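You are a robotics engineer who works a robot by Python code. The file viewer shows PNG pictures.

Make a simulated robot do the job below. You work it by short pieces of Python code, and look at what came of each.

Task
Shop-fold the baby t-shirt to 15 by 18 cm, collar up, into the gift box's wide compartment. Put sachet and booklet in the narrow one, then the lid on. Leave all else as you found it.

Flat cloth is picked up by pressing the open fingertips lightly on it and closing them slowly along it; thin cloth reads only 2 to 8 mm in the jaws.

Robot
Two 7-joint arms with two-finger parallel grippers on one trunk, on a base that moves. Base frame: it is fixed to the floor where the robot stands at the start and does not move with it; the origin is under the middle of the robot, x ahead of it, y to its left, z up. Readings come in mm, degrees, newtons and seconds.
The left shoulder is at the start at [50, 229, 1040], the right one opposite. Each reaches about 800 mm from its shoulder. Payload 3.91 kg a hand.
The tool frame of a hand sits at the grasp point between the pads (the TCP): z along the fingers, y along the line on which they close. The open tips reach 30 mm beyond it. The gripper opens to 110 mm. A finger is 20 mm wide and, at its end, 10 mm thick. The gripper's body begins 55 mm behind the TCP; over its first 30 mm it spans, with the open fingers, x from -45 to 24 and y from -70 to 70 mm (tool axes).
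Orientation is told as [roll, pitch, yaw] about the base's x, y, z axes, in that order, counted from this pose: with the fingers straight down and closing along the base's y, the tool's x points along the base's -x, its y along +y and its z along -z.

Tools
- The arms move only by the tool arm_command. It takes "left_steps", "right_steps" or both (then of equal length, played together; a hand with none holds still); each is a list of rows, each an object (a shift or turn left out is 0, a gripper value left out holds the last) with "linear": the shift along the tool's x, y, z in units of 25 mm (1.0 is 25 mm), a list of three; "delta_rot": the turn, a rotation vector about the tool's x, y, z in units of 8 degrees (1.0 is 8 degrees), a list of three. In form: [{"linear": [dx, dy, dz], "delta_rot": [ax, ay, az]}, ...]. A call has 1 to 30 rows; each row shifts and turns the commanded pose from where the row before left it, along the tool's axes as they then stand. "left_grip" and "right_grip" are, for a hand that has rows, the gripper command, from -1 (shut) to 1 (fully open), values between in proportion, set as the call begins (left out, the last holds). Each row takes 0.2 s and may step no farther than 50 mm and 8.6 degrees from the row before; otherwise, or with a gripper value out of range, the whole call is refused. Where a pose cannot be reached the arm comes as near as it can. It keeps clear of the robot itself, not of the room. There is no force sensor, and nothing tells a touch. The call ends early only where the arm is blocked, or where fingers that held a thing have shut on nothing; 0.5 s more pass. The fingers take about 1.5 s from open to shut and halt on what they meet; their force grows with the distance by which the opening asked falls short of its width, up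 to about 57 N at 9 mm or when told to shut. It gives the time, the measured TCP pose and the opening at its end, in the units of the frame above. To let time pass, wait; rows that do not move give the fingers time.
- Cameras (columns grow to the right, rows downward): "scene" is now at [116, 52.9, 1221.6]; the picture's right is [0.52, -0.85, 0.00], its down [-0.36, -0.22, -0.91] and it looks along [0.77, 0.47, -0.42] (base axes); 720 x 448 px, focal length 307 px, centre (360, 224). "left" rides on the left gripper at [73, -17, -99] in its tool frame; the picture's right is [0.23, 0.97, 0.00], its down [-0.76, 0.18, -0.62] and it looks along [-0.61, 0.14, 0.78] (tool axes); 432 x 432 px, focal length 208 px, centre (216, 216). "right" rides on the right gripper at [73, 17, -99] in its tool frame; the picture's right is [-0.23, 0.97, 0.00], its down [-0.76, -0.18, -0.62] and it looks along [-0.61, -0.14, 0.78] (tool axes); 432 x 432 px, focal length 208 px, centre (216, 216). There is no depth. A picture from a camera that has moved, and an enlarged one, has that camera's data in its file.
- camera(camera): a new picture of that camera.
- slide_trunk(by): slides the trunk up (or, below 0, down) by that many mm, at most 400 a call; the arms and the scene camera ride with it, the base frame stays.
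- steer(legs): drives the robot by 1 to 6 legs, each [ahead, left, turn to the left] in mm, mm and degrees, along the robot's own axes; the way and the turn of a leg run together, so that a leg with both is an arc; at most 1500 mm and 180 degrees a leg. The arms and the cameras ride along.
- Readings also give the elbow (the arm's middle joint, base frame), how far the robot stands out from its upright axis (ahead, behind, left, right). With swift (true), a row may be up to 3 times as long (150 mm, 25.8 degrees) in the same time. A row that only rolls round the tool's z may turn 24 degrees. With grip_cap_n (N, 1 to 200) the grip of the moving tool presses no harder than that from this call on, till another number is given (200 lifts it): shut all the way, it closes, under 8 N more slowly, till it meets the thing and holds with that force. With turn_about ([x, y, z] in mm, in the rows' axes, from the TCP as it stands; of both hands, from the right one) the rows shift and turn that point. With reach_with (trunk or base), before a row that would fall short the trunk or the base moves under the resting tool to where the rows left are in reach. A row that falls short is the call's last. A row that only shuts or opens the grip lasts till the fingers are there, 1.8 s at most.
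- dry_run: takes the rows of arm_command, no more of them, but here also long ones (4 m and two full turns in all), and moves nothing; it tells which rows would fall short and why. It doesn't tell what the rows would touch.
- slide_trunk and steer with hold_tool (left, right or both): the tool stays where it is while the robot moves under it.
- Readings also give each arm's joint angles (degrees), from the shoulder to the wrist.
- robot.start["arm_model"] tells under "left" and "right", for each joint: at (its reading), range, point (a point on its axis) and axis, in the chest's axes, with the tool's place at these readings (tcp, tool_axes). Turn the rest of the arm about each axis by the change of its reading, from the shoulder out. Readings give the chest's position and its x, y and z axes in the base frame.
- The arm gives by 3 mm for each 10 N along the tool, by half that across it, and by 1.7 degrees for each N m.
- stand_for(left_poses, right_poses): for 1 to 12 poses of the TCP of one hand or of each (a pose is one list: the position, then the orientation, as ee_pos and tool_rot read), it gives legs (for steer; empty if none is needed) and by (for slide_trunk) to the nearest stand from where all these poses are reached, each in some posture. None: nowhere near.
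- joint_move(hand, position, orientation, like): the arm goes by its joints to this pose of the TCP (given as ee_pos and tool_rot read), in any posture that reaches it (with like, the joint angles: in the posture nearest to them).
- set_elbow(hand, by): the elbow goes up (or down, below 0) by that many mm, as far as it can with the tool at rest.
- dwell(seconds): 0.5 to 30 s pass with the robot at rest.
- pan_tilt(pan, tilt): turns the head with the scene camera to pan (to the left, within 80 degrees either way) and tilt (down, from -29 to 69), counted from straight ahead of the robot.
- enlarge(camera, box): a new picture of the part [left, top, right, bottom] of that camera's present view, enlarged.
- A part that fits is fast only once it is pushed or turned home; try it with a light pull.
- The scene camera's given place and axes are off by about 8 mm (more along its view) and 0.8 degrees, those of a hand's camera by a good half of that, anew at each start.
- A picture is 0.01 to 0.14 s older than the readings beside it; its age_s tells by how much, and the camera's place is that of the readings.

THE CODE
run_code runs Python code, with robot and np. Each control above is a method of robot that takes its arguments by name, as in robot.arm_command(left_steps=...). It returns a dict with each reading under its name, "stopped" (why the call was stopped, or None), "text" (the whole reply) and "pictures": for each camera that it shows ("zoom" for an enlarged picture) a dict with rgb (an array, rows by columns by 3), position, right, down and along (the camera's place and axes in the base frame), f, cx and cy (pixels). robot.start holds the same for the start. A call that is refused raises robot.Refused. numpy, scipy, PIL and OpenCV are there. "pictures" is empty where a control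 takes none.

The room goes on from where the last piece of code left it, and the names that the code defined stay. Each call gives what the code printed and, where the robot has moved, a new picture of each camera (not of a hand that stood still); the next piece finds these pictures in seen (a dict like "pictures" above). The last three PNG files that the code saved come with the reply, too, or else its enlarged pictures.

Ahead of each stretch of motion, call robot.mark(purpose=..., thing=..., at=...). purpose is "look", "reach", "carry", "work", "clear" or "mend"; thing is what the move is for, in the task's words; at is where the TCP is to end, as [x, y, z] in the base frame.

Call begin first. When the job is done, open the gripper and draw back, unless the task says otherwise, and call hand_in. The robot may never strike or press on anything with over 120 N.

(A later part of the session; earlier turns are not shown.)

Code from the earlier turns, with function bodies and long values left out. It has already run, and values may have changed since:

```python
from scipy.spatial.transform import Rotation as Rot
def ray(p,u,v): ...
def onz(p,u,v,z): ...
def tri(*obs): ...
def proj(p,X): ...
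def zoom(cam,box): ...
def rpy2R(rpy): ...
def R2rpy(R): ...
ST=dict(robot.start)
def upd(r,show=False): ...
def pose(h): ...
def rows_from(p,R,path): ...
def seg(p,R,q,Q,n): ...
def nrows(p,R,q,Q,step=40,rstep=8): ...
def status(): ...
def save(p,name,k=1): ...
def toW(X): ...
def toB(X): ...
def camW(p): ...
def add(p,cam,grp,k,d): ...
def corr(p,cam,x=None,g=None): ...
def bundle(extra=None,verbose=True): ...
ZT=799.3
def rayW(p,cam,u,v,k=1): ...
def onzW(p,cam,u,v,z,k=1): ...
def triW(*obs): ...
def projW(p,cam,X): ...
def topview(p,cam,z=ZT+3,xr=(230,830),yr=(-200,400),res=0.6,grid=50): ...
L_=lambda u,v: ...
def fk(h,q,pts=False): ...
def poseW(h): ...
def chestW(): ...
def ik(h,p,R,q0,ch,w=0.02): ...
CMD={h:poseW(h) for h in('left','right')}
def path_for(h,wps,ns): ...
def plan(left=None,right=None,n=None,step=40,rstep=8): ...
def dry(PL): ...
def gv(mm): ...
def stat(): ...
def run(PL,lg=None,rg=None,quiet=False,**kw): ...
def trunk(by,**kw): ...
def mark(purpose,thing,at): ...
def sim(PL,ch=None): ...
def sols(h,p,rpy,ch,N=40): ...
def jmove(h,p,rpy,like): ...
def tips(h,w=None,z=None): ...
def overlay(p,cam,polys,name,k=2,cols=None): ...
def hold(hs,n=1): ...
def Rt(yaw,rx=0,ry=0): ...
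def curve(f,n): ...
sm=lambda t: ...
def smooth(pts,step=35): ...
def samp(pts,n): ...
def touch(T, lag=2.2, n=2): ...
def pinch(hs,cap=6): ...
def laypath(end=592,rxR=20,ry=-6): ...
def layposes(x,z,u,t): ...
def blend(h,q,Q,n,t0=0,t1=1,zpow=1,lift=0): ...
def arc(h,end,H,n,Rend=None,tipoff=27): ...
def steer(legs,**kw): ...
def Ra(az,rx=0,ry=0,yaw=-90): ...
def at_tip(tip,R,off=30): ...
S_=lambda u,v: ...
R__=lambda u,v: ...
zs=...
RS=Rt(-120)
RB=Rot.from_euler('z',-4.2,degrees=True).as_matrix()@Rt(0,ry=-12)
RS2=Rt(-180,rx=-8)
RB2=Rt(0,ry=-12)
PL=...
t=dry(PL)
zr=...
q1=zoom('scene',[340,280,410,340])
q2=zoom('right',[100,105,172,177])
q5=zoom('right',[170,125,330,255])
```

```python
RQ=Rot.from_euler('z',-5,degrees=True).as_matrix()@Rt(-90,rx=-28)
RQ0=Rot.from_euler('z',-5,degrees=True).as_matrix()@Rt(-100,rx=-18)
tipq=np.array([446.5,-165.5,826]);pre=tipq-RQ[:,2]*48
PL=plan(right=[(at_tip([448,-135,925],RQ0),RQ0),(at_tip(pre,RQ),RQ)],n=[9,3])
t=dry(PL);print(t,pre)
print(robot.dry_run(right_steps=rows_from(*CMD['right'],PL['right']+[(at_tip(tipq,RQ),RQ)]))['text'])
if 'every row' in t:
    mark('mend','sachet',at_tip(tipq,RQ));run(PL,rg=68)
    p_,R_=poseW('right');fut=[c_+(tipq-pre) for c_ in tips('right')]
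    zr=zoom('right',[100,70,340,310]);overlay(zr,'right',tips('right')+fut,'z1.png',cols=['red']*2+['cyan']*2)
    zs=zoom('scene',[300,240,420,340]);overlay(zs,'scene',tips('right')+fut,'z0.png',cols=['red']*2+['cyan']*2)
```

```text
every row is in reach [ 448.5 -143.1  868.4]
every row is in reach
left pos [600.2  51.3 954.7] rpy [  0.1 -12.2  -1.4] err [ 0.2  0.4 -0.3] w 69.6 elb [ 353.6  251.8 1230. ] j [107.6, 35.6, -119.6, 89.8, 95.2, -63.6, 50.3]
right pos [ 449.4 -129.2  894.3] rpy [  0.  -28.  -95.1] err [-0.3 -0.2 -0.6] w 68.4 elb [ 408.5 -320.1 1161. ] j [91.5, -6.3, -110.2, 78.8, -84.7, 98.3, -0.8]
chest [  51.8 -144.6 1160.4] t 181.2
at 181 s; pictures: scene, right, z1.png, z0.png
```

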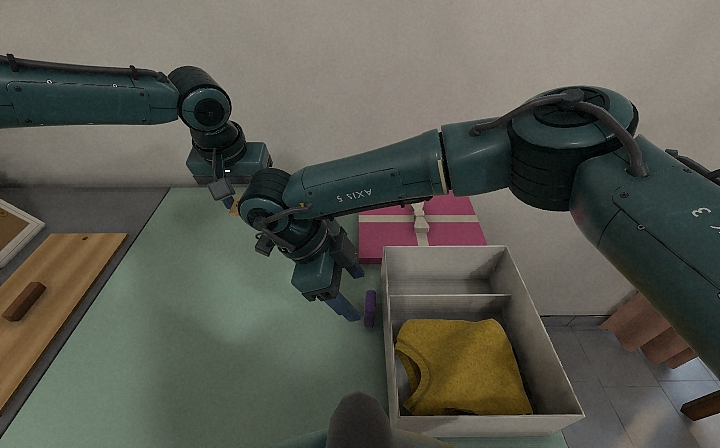

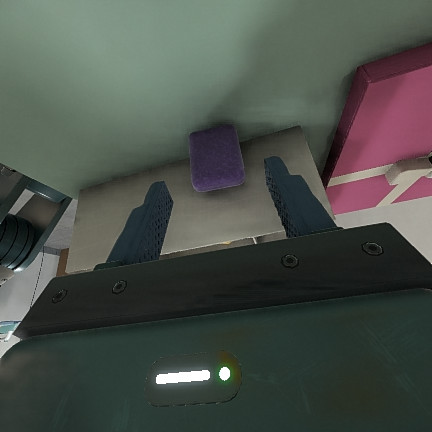

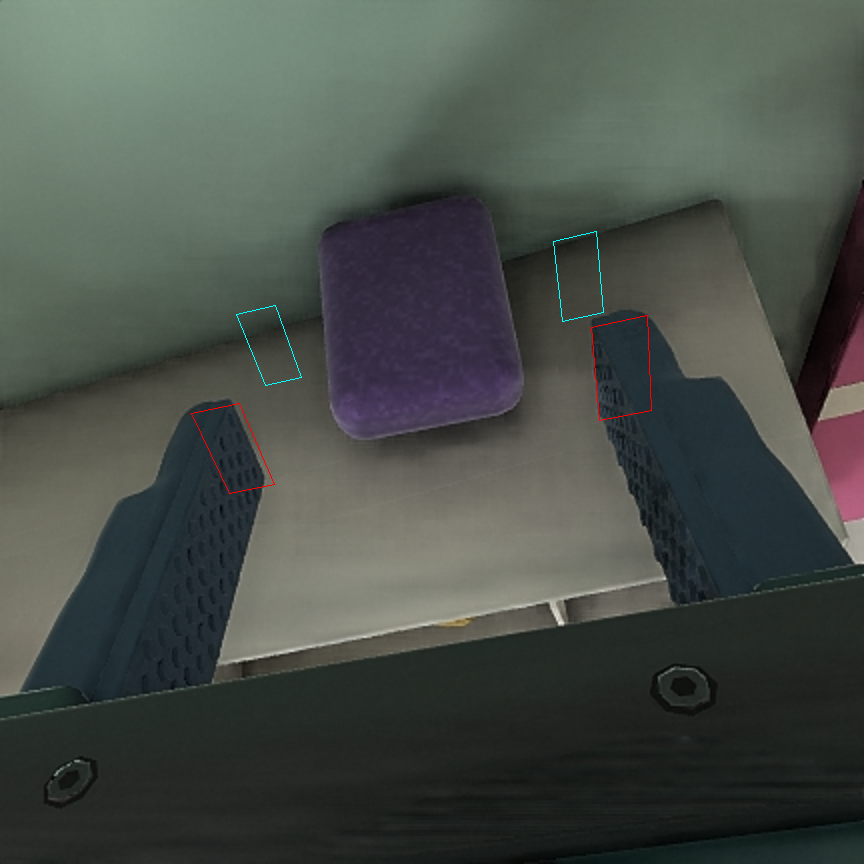

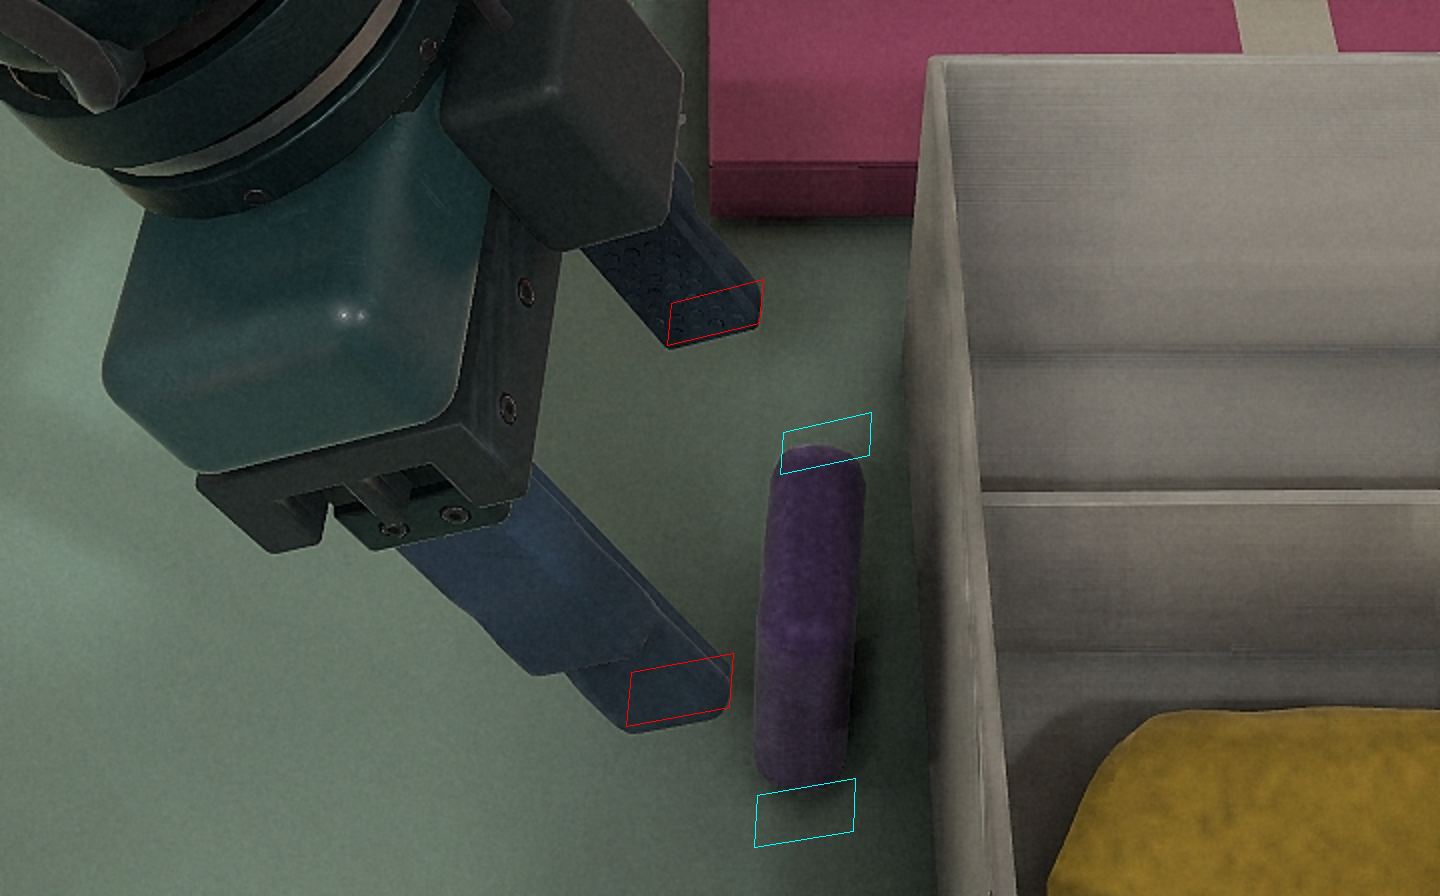

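```python
tipq=np.array([446.5,-167.5,824])
run(plan(right=[(at_tip(tipq,RQ),RQ)],n=[3]),quiet=True)
run(hold(['right'],1),rg=0,grip_cap_n=14)
RD=Rt(-180,rx=-10,ry=-20)
def slerp(A,B,t): return A@Rot.from_rotvec(Rot.from_matrix(A.T@B).as_rotvec()*t).as_matrix()
if 40<ST['right_width']<48:
    pts=samp([tipq,(446,-160,865),(450,-158,935),(470,-240,965),(490,-335,945),(493,-350,900)],14)
    PL={'right':[(at_tip(q,slerp(RQ,RD,np.clip((i-1)/11,0,1))),slerp(RQ,RD,np.clip((i-1)/11,0,1))) for i,q in enumerate(pts)]}
    print(np.degrees(Rot.from_matrix(RQ.T@RD).magnitude()))
    t=dry(PL);print(t)
    if 'every row' in t:
        mark('carry','sachet',at_tip([497,-356,826],RD));run(PL)
        zr=zoom('right',[60,0,360,300]);save(zr,'z0.png',2)
        zs=zoom('scene',[370,200,590,425]);save(zs,'z1.png',2)
```

```text
left pos [600.2  51.2 954.7] rpy [  0.1 -12.2  -1.4] err [ 0.2  0.4 -0.3] w 69.6 elb [ 353.6  251.8 1230. ] j [107.6, 35.6, -119.6, 89.8, 95.2, -63.6, 50.3]
right pos [ 447.9 -153.6  849.8] rpy [  0.  -28.  -95.1] err [ 0.2 -0.2 -0.7] w 44.6 elb [ 410.1 -335.3 1140. ] j [87.7, -3.5, -114.2, 80.7, -88.6, 94.0, -0.3]
chest [  51.6 -144.8 1160.3] t 184.1
95.0791617092315
every row is in reach
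left pos [600.2  50.9 954.8] rpy [  0.1 -12.2  -1.4] err [ 0.2  0.  -0.2] w 69.6 elb [ 353.6  251.8 1230. ] j [107.6, 35.5, -119.5, 89.8, 95.2, -63.6, 50.3]
right pos [ 483.5 -345.1  927.6] rpy [ 10.2  20.1 179.8] err [ 0.6 -0.3 -0.2] w 44.4 elb [ 328.9 -583.1 1196. ] j [101.0, 45.9, -114.3, 122.6, -114.5, 78.5, 83.3]
chest [  51.7 -144.8 1160.3] t 187.3
at 187 s; pictures: scene, right, z0.png, z1.png
```

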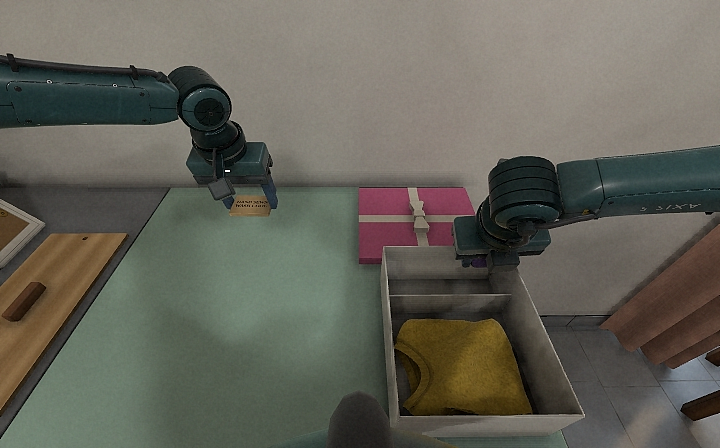

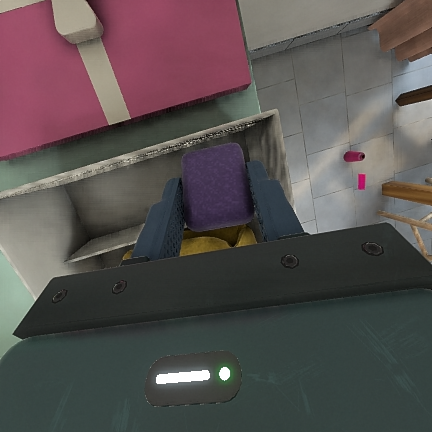

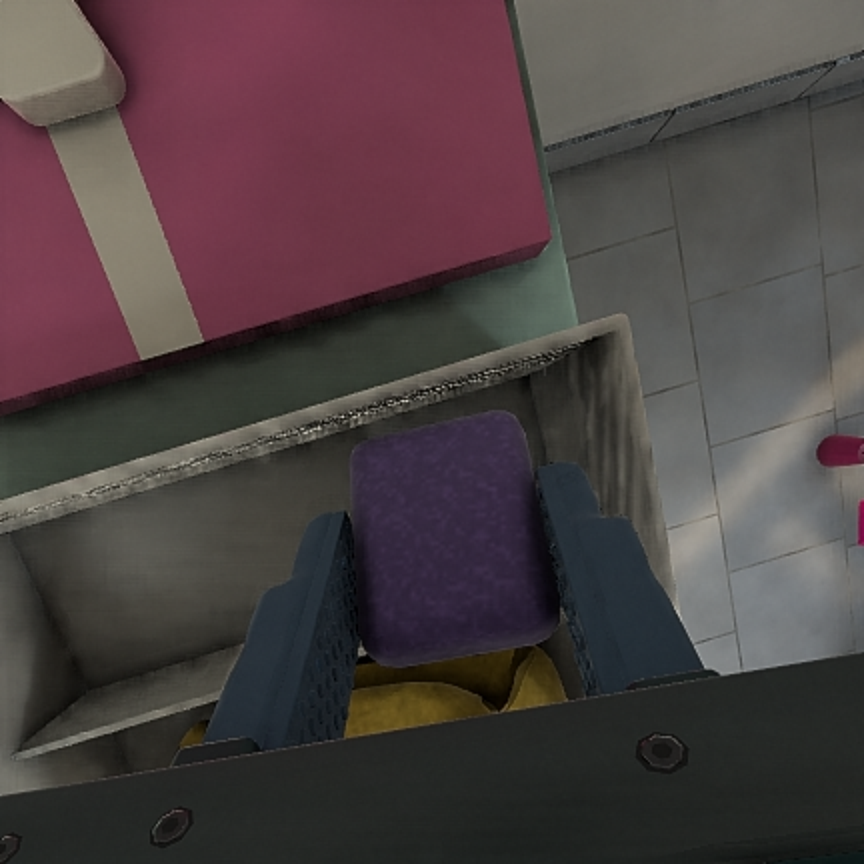

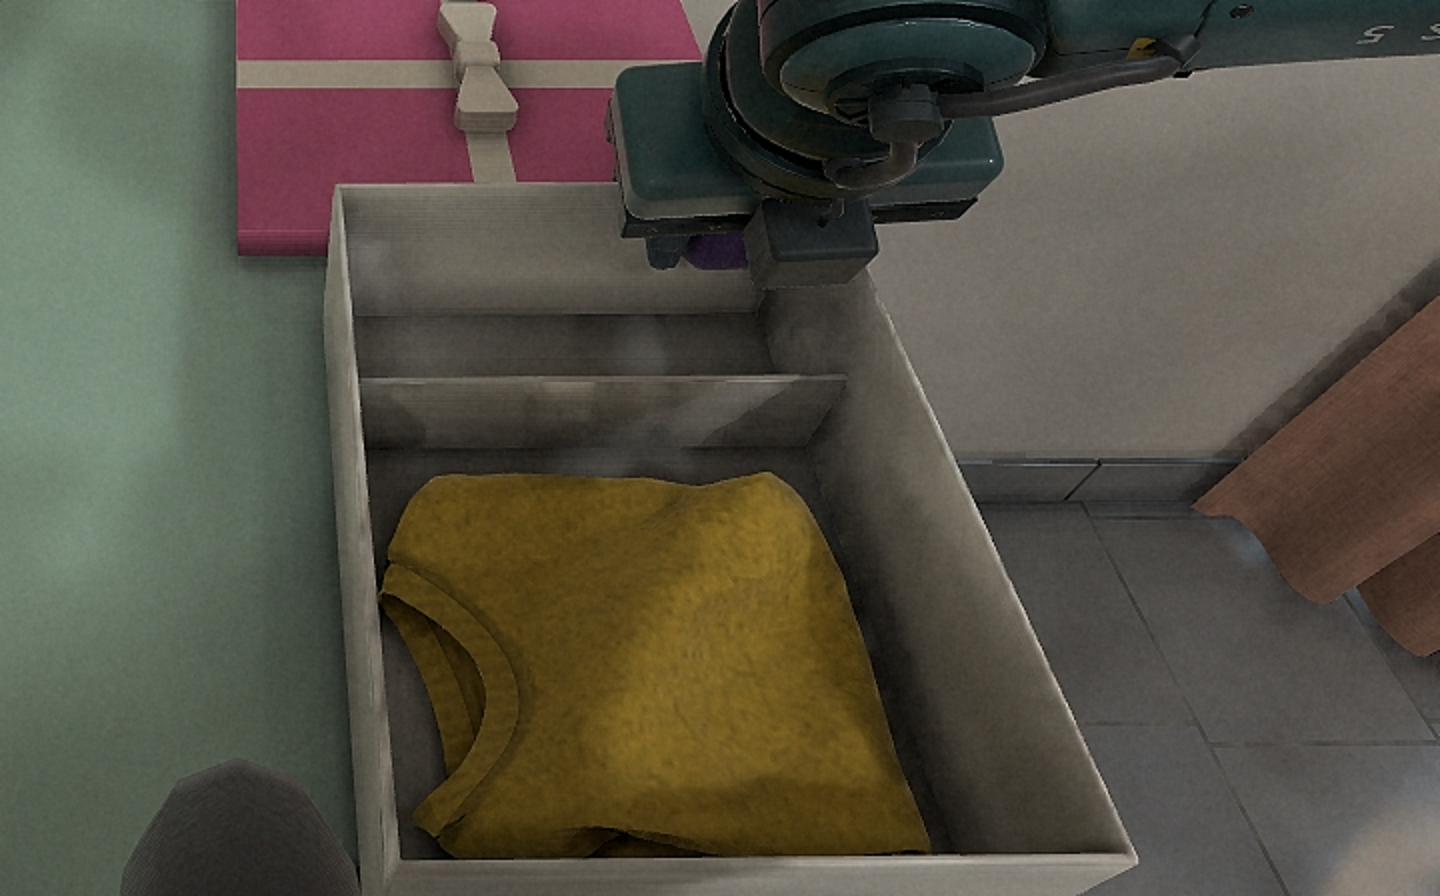

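```python
Rz5=Rot.from_euler('z',-5,degrees=True).as_matrix()
core=np.array([np.array([446.5,-164.5,829.3])+Rz5@np.array([sx*14,0,sz*21.5]) for sx in(-1,1) for sz in(-1,1)])
loc=(core-np.array([446.5,-167.5,823.3]))@RQ
w=loc@RD.T
tipd=np.array([519.5-(w[:,0].max()+8.5),-355,803.5-(w[:,2].min()-8.5)]);print(tipd,w+tipd)
PL=plan(right=[(at_tip(tipd+[-1,1,30],RD),RD),(at_tip(tipd,RD),RD)],n=[2,2])
t=dry(PL);print(t)
if 'every row' in t:
    run(PL)
    mark('clear','sachet',[560,-350,975])
    run(hold(['right'],1),rg=53,quiet=True)
    zr=zoom('right',[100,60,340,300]);save(zr,'z0.png',1)
```

```text
[ 496.7 -355.   822.3] [[ 511.  -343.1  812. ]
 [ 479.2 -336.5  840.2]
 [ 509.3 -370.7  816.6]
 [ 477.6 -364.1  844.8]]
every row is in reach
left pos [599.2  51.1 955.3] rpy [  0.1 -12.2  -1.4] err [-0.8  0.2  0.3] w 69.6 elb [ 354.6  251.4 1231.1] j [107.5, 35.5, -119.6, 89.8, 95.1, -63.4, 50.4]
right pos [ 486.4 -349.3  853.4] rpy [ 10.1  20.4 180. ] err [-0.2  0.5  3.3] w 44.6 elb [ 340.2 -573.4 1160.1] j [91.8, 43.5, -119.1, 117.3, -125.5, 71.9, 86.8]
chest [  50.6 -144.6 1162. ] t 188.5
at 189 s; pictures: scene, right, z0.png
```

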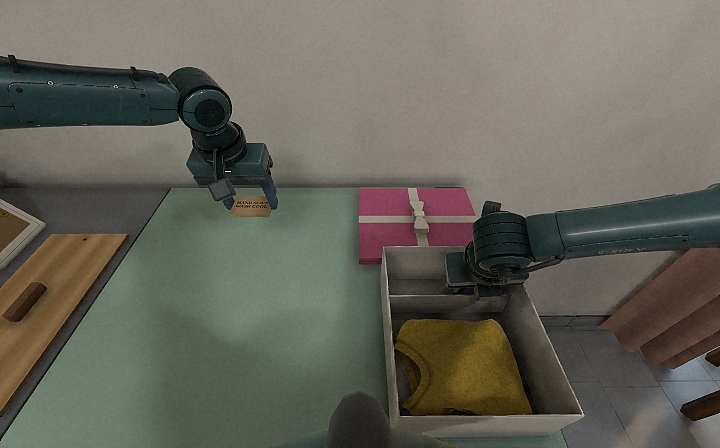

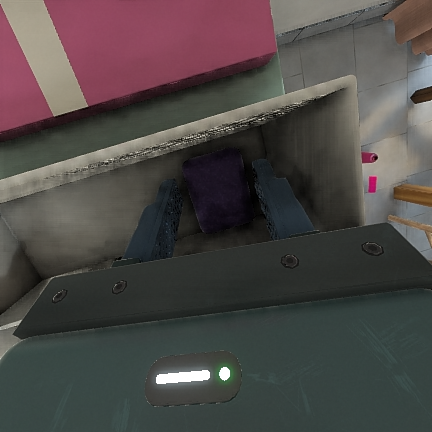

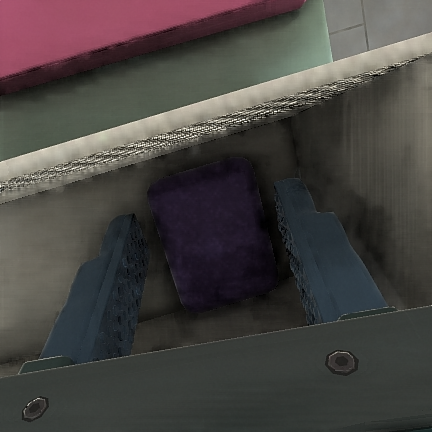

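```python
t0=CMD['right'][0]+RD@[0,0,30];RW_=Rt(-180,ry=-8)
pr=plan(right=[(at_tip(t0+[-8,4,40],RD),RD),(at_tip(t0+[-10,4,105],RD),Rt(-180,rx=-5,ry=-16)),([600,-440,990],RW_)],n=[2,2,5])['right'];pr+=[pr[-1]]*4
RB0=Rt(0,ry=-2)
pl=[CMD['left']]*2+blend('left',[368,-228,985],RB0,11)
PL={'left':pl,'right':pr};t=dry(PL);print(t)
if 'every row' in t:
    mark('carry','booklet',[368,-228,985]);run(PL)
    zl=zoom('left',[20,0,280,260]);save(zl,'z0.png',2)
    topview(zl,'left',z=806,xr=(255,540),yr=(-415,-175),res=0.3,grid=25).save('z1.png')
```

```text
every row is in reach
left pos [ 367.8 -228.1  984.8] rpy [ 0.  -2.2  0.2] err [-0.2 -0.1 -0.2] w 69.6 elb [ 389.5   54.4 1273. ] j [112.4, -2.1, -105.7, 104.2, 106.6, -70.0, 100.6]
right pos [ 600.5 -439.7  990.1] rpy [  0.    7.9 180. ] err [0.5 0.3 0.1] w 52.6 elb [ 317.1 -593.3 1204. ] j [103.0, 48.8, -106.3, 84.9, -85.5, 78.0, 35.4]
chest [  51.9 -144.3 1160.8] t 192.2
at 192 s; pictures: scene, right, left, z0.png, z1.png
```

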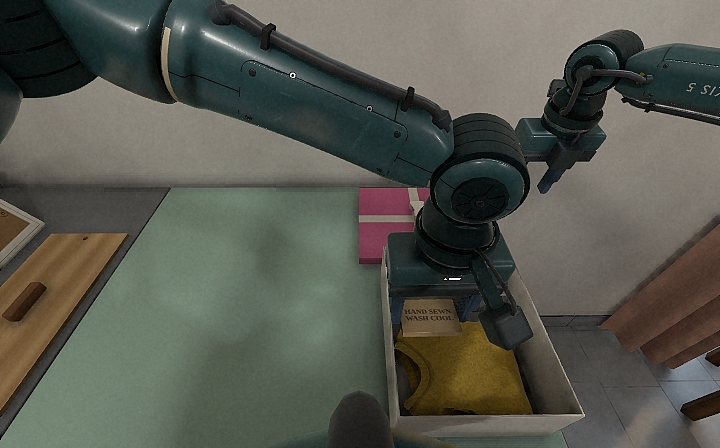

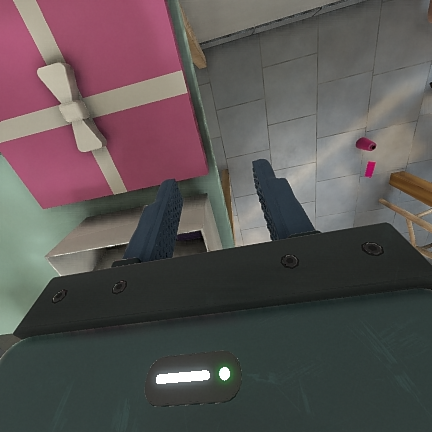

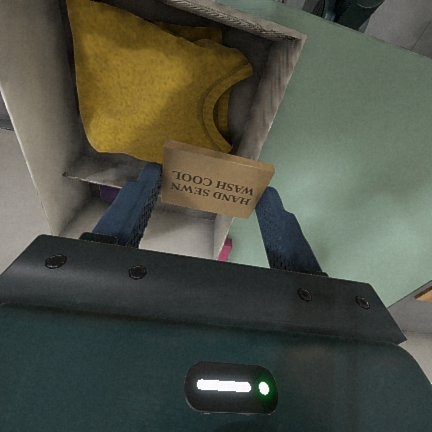

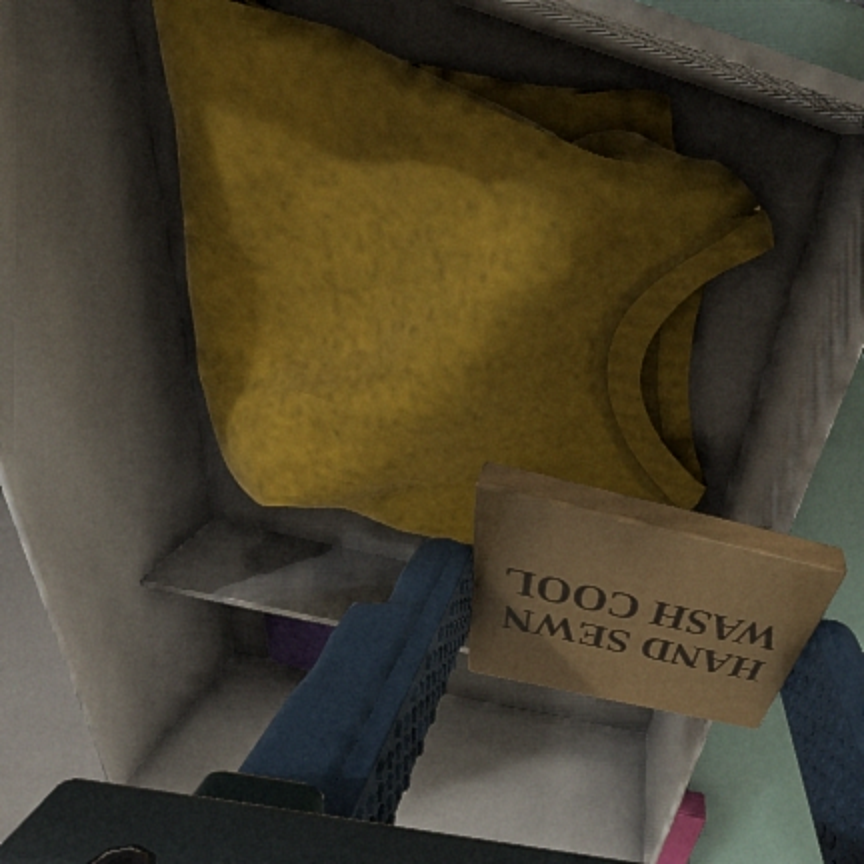

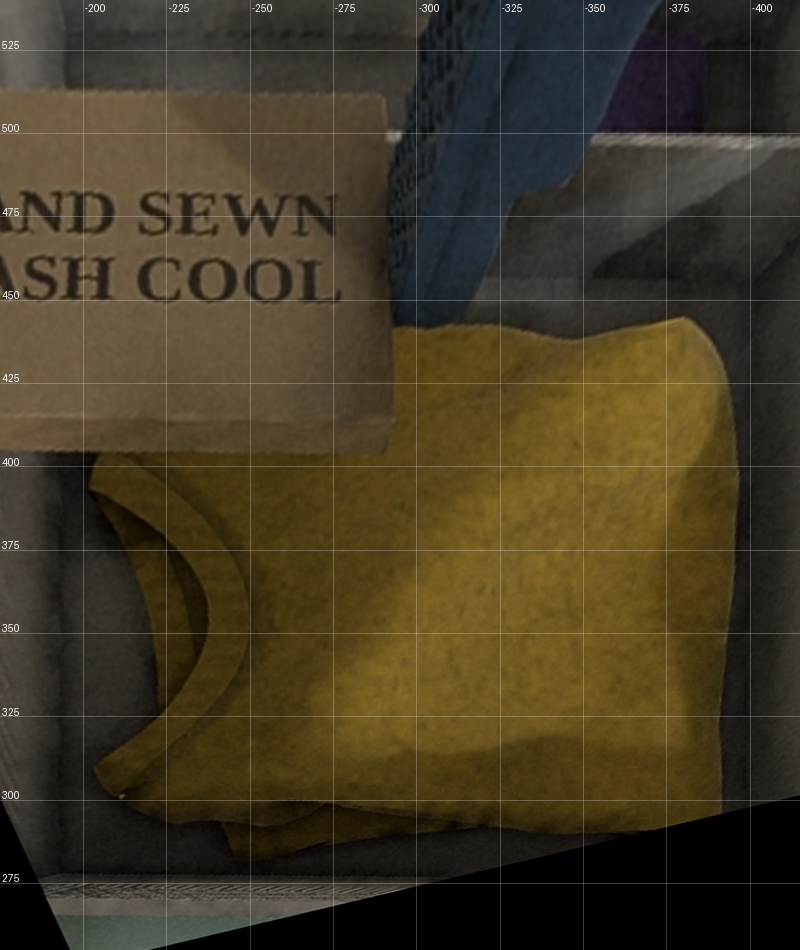

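```python
PL=plan(left=[(at_tip([470,-262,935],RB2),Rt(0,ry=-10)),(at_tip([493,-270,900],RB2),RB2),(at_tip([493,-270,862],RB2),RB2)],n=[3,2,2])
t=dry(PL);print(t)
if 'every row' in t:
    mark('carry','booklet',at_tip([493,-270,805],RB2));run(PL)
    zl=zoom('left',[20,30,400,330])
    rim=[[523.5,-191,897.4],[523.5,-401.5,897.4],[455.5,-401.5,853.6],[455.5,-191,853.6]]
    flo=[[523.5,-191,802],[523.5,-401.5,802],[456,-401.5,802],[456,-191,802]]
    overlay(zl,'left',[rim,flo]+tips('left'),'z0.png',cols=['yellow','cyan','red','red'])
    zs=zoom('scene',[350,170,560,330]);overlay(zs,'scene',tips('left'),'z1.png')
```

```text
every row is in reach
left pos [ 486.4 -270.   890.5] rpy [  0.1 -12.   -0.1] err [-0.3  0.  -0.8] w 69.6 elb [ 396.6   -2.7 1202.9] j [100.1, -13.2, -117.8, 76.9, 94.7, -63.1, 89.2]
right pos [ 600.2 -439.9  989.9] rpy [  0.    7.9 179.9] err [ 0.2  0.1 -0.1] w 52.6 elb [ 317.1 -593.3 1204. ] j [103.0, 48.8, -106.3, 84.9, -85.5, 78.0, 35.4]
chest [  51.7 -144.5 1160.2] t 194.1
at 194 s; pictures: scene, left, z0.png, z1.png
```

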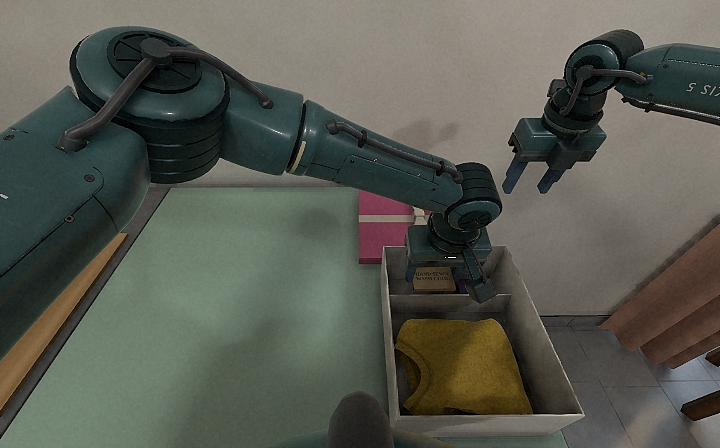

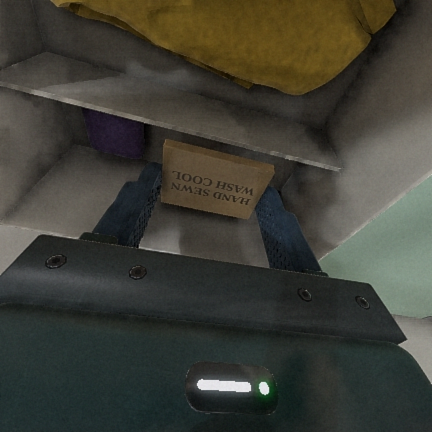

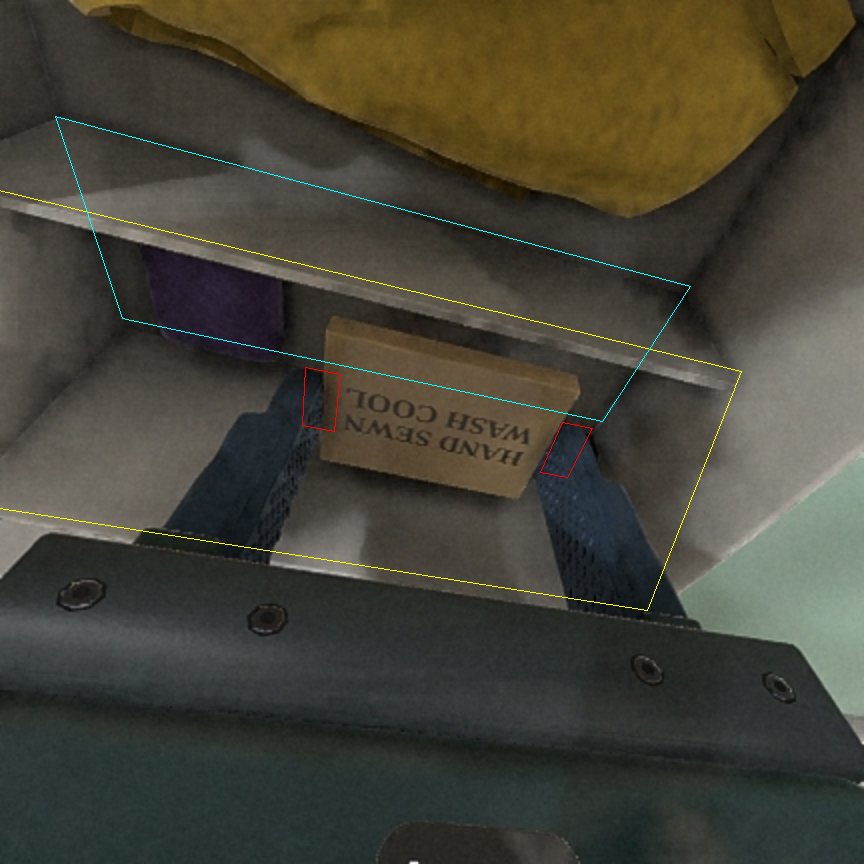

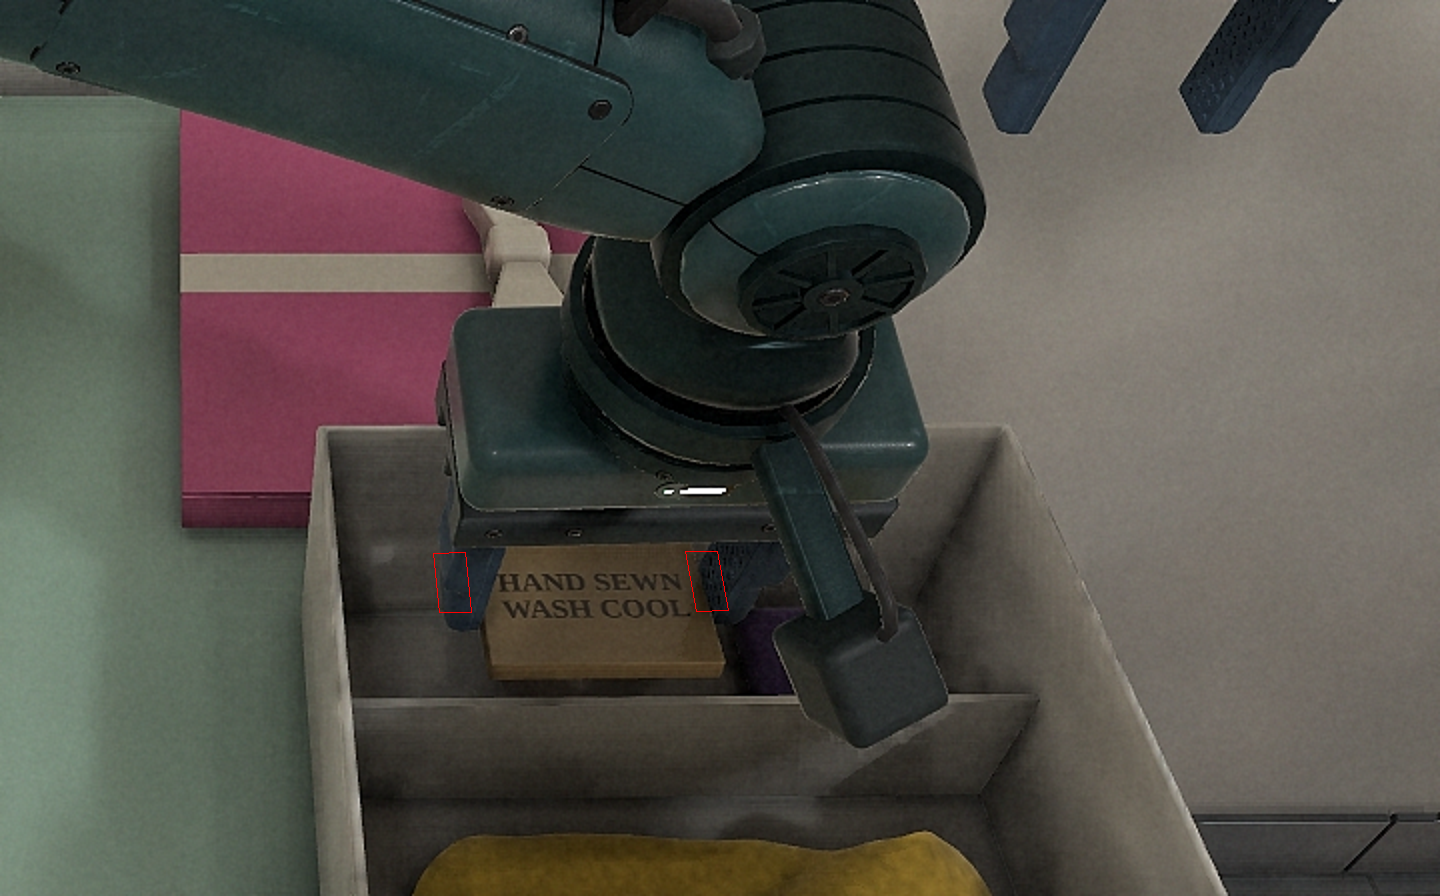

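```python
print([onzW(zs,'scene',u,v,860,2) for u,v in [(490,679),(722,676)]])
run(plan(left=[(at_tip([497,-268,850],RB2),RB2),(at_tip([497,-268,806],RB2),RB2)],n=[1,3]))
mark('clear','booklet',[470,-100,990])
run(hold(['left'],1),lg=78,quiet=True)
PL=plan(left=[(at_tip([495,-268,850],RB2),RB2),(at_tip([485,-265,925],RB2),RB2),([440,-60,985],Rt(-40,ry=-4))],n=[2,2,6])
t=dry(PL);print(t)
if 'every row' in t:
    run(PL)
    zs=zoom('scene',[345,175,600,425]);save(zs,'z0.png',2)
    zr=zoom('right',[0,30,230,260]);save(zr,'z1.png',2)
    zb=zoom('scene',[385,190,455,240]);save(zb,'z2.png',2)
```

```text
[array([ 458.4, -237.5,  860. ]), array([ 458.7, -307. ,  860. ])]
left pos [ 491.2 -267.5  836.2] rpy [  0.1 -12.   -0.1] err [0.5 0.5 0.9] w 69.6 elb [ 399.4   -3.3 1153.8] j [89.8, -13.2, -118.1, 72.0, 85.8, -62.6, 89.0]
right pos [ 600.8 -439.7  991.4] rpy [  0.    7.9 179.9] err [0.8 0.3 1.4] w 52.6 elb [ 317.2 -593.2 1207. ] j [102.7, 48.8, -106.3, 84.9, -85.7, 77.6, 35.5]
chest [  51.9 -144.4 1164.1] t 195.3
every row is in reach
left pos [439.7 -59.3 984.8] rpy [  2.3  -3.1 -40.2] err [-0.3  0.7 -0.2] w 78.5 elb [ 363.6  226.5 1246.2] j [109.4, 30.5, -108.6, 116.3, 97.6, -74.6, 42.2]
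right pos [ 600.4 -440.1  990.2] rpy [  0.    7.9 179.9] err [ 0.4 -0.1  0.2] w 52.6 elb [ 317.1 -593.2 1204. ] j [103.0, 48.8, -106.2, 84.9, -85.5, 78.0, 35.4]
chest [  51.9 -144.4 1160.6] t 198.3
at 198 s; pictures: scene, left, z0.png, z1.png, z2.png
```

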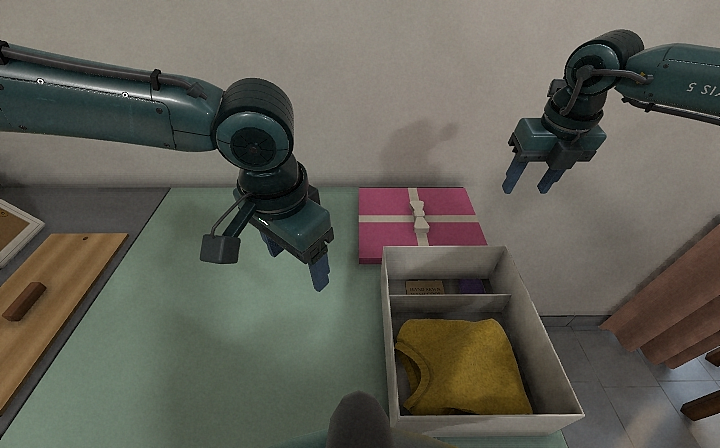

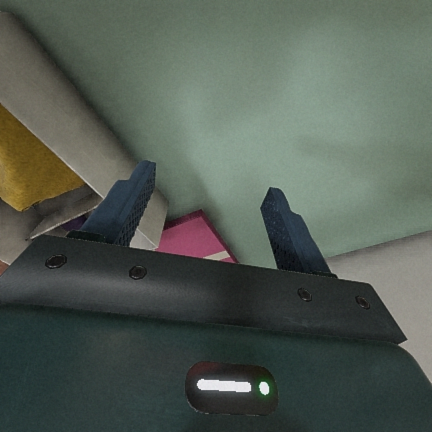

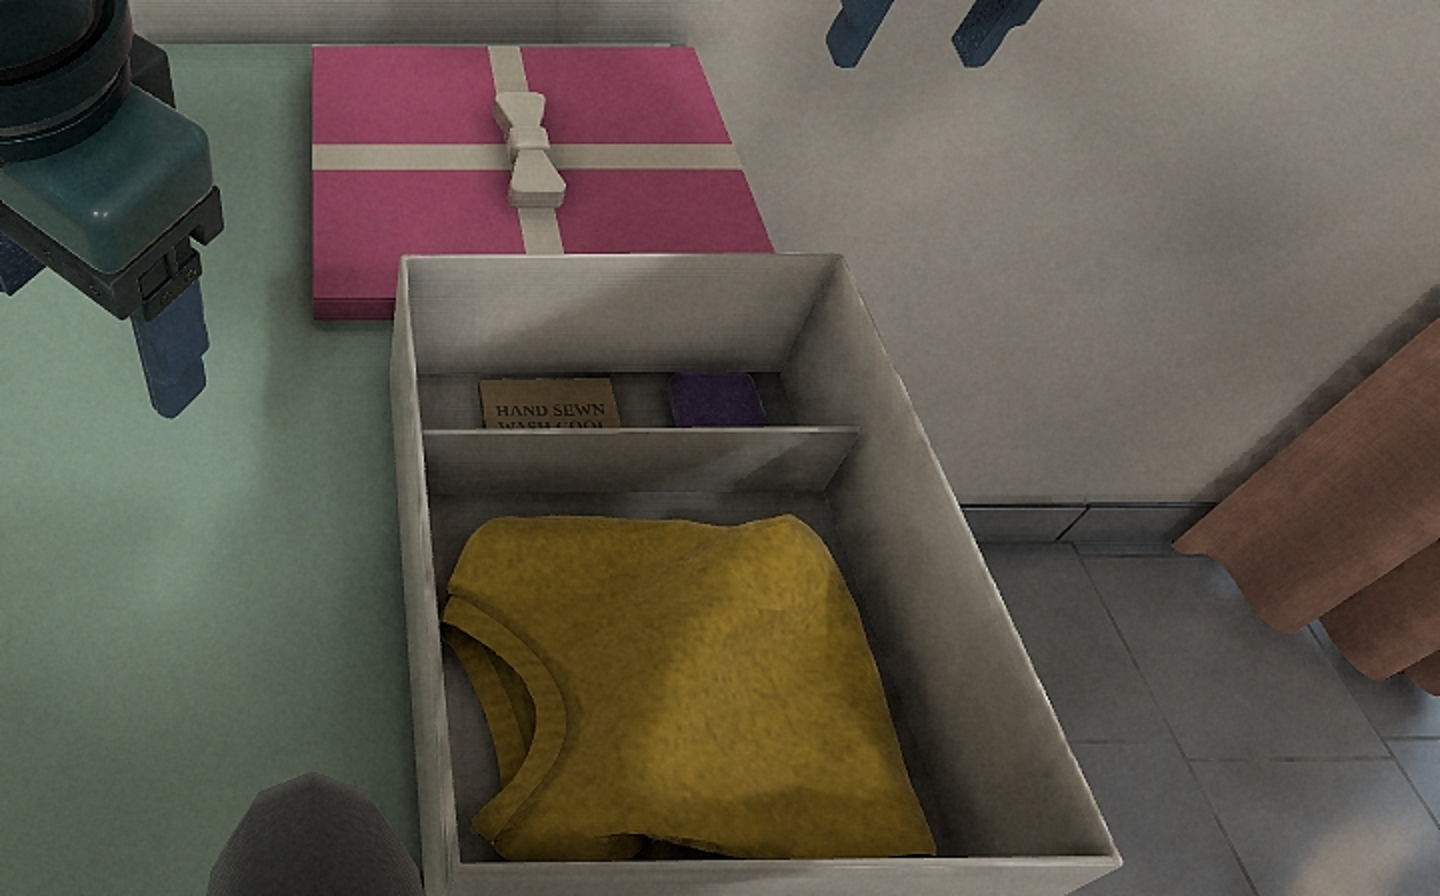

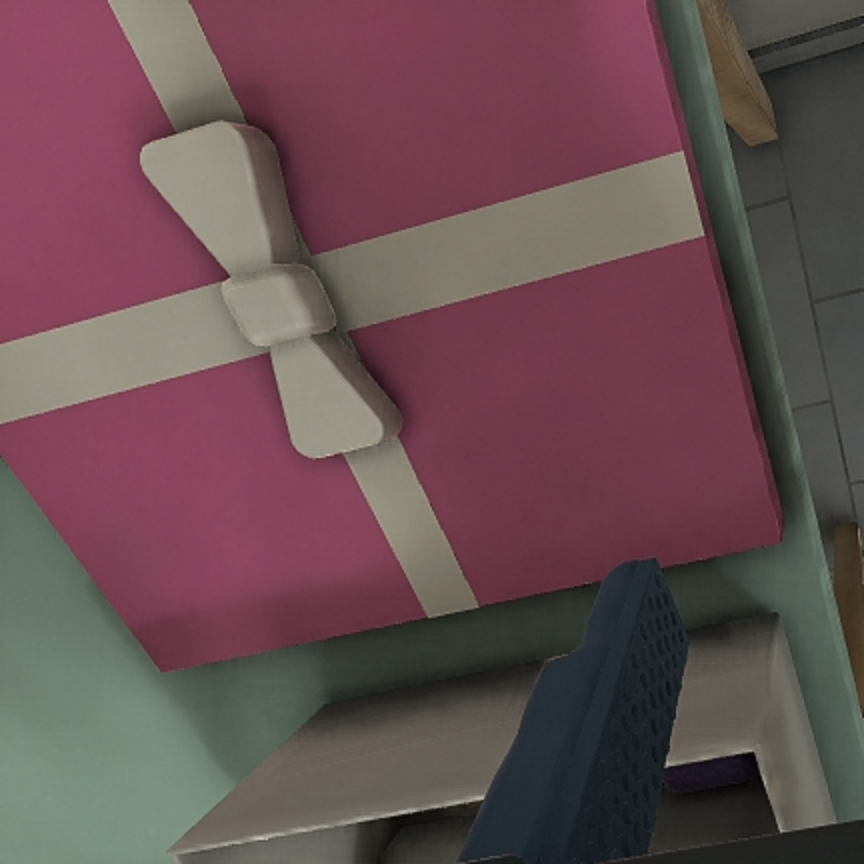

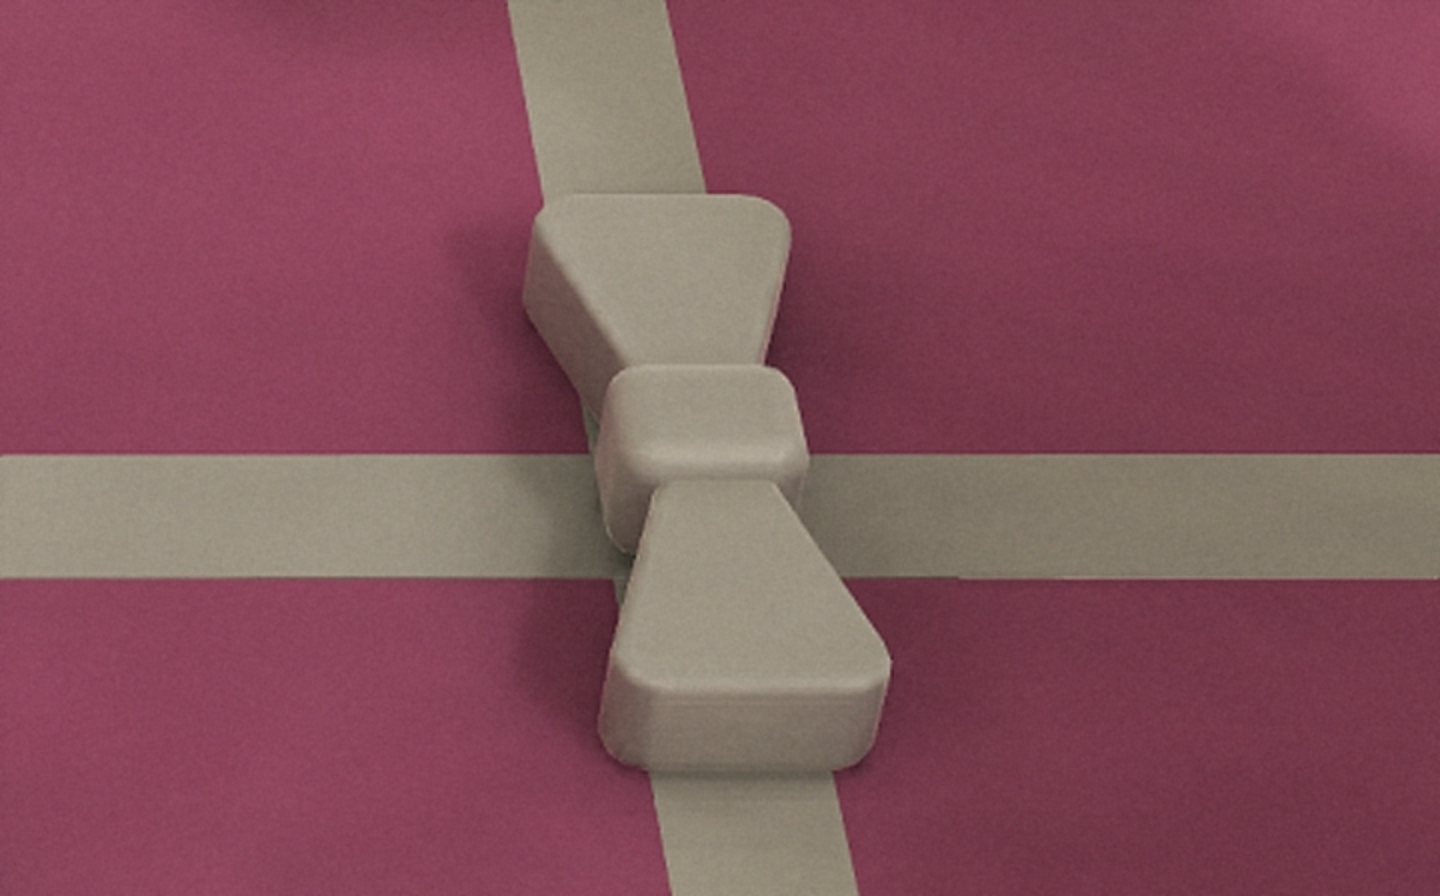

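```python
stat()
ps=robot.camera(camera='scene')['pictures']['scene']; save(ps,'s.png',2)
pr=robot.camera(camera='right')['pictures']['right']; save(pr,'r.png',2)
```

```text
left pos [439.7 -59.3 984.8] rpy [  2.3  -3.1 -40.2] err [-0.3  0.7 -0.2] w 78.5 elb [ 363.6  226.5 1246.2] j [109.4, 30.5, -108.6, 116.3, 97.6, -74.6, 42.2]
right pos [ 600.4 -440.1  990.2] rpy [  0.    7.9 179.9] err [ 0.4 -0.1  0.2] w 52.6 elb [ 317.1 -593.2 1204. ] j [103.0, 48.8, -106.2, 84.9, -85.5, 78.0, 35.4]
chest [  51.9 -144.4 1160.6] t 198.3
at 198 s; pictures: s.png, r.png
```

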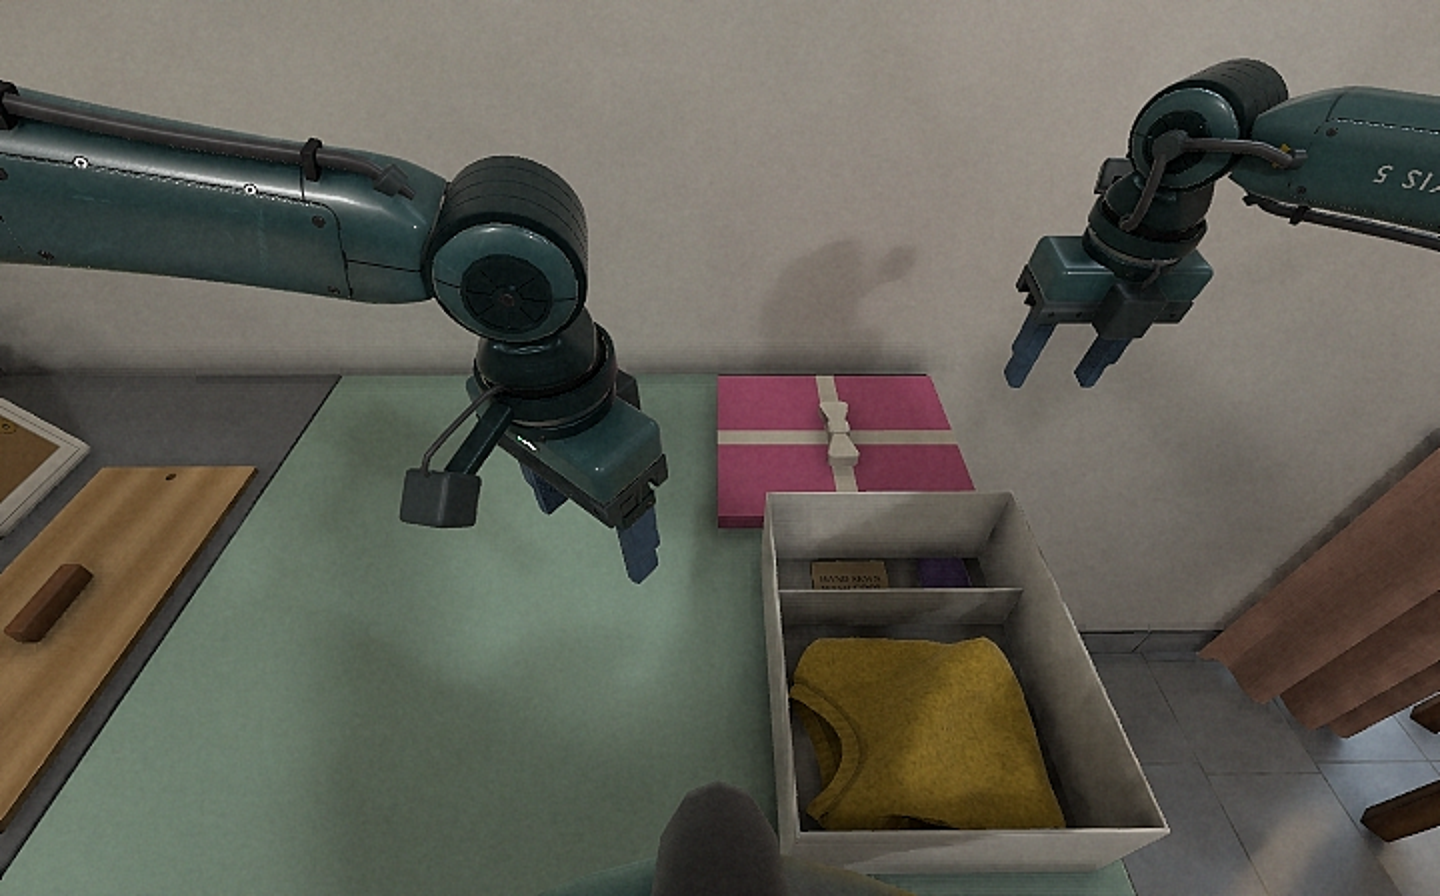

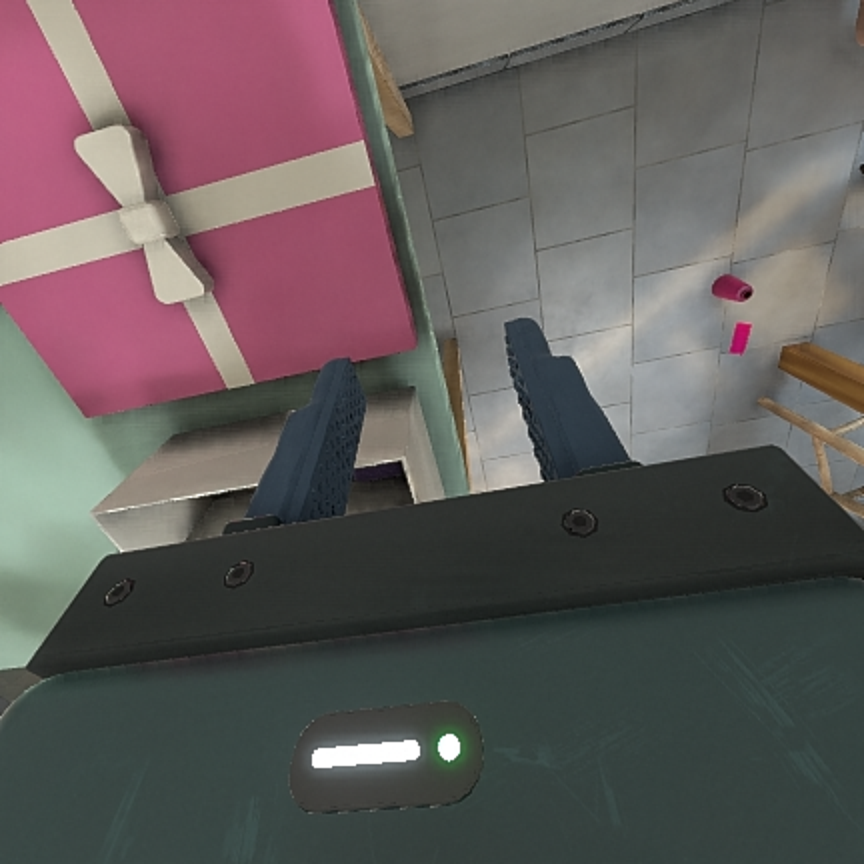

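```python
zb=zoom('scene',(395,192,445,240)); save(zb,'zb.png',2)
zk=zoom('right',(30,55,130,160)); save(zk,'zk.png',2)
print(zb['rgb'].shape, zk['rgb'].shape)
pl=robot.camera(camera='left')['pictures']['left']; save(pl,'l.png',2)
```

```text
(448, 720, 3) (432, 432, 3)
at 198 s; pictures: zb.png, zk.png, l.png
```

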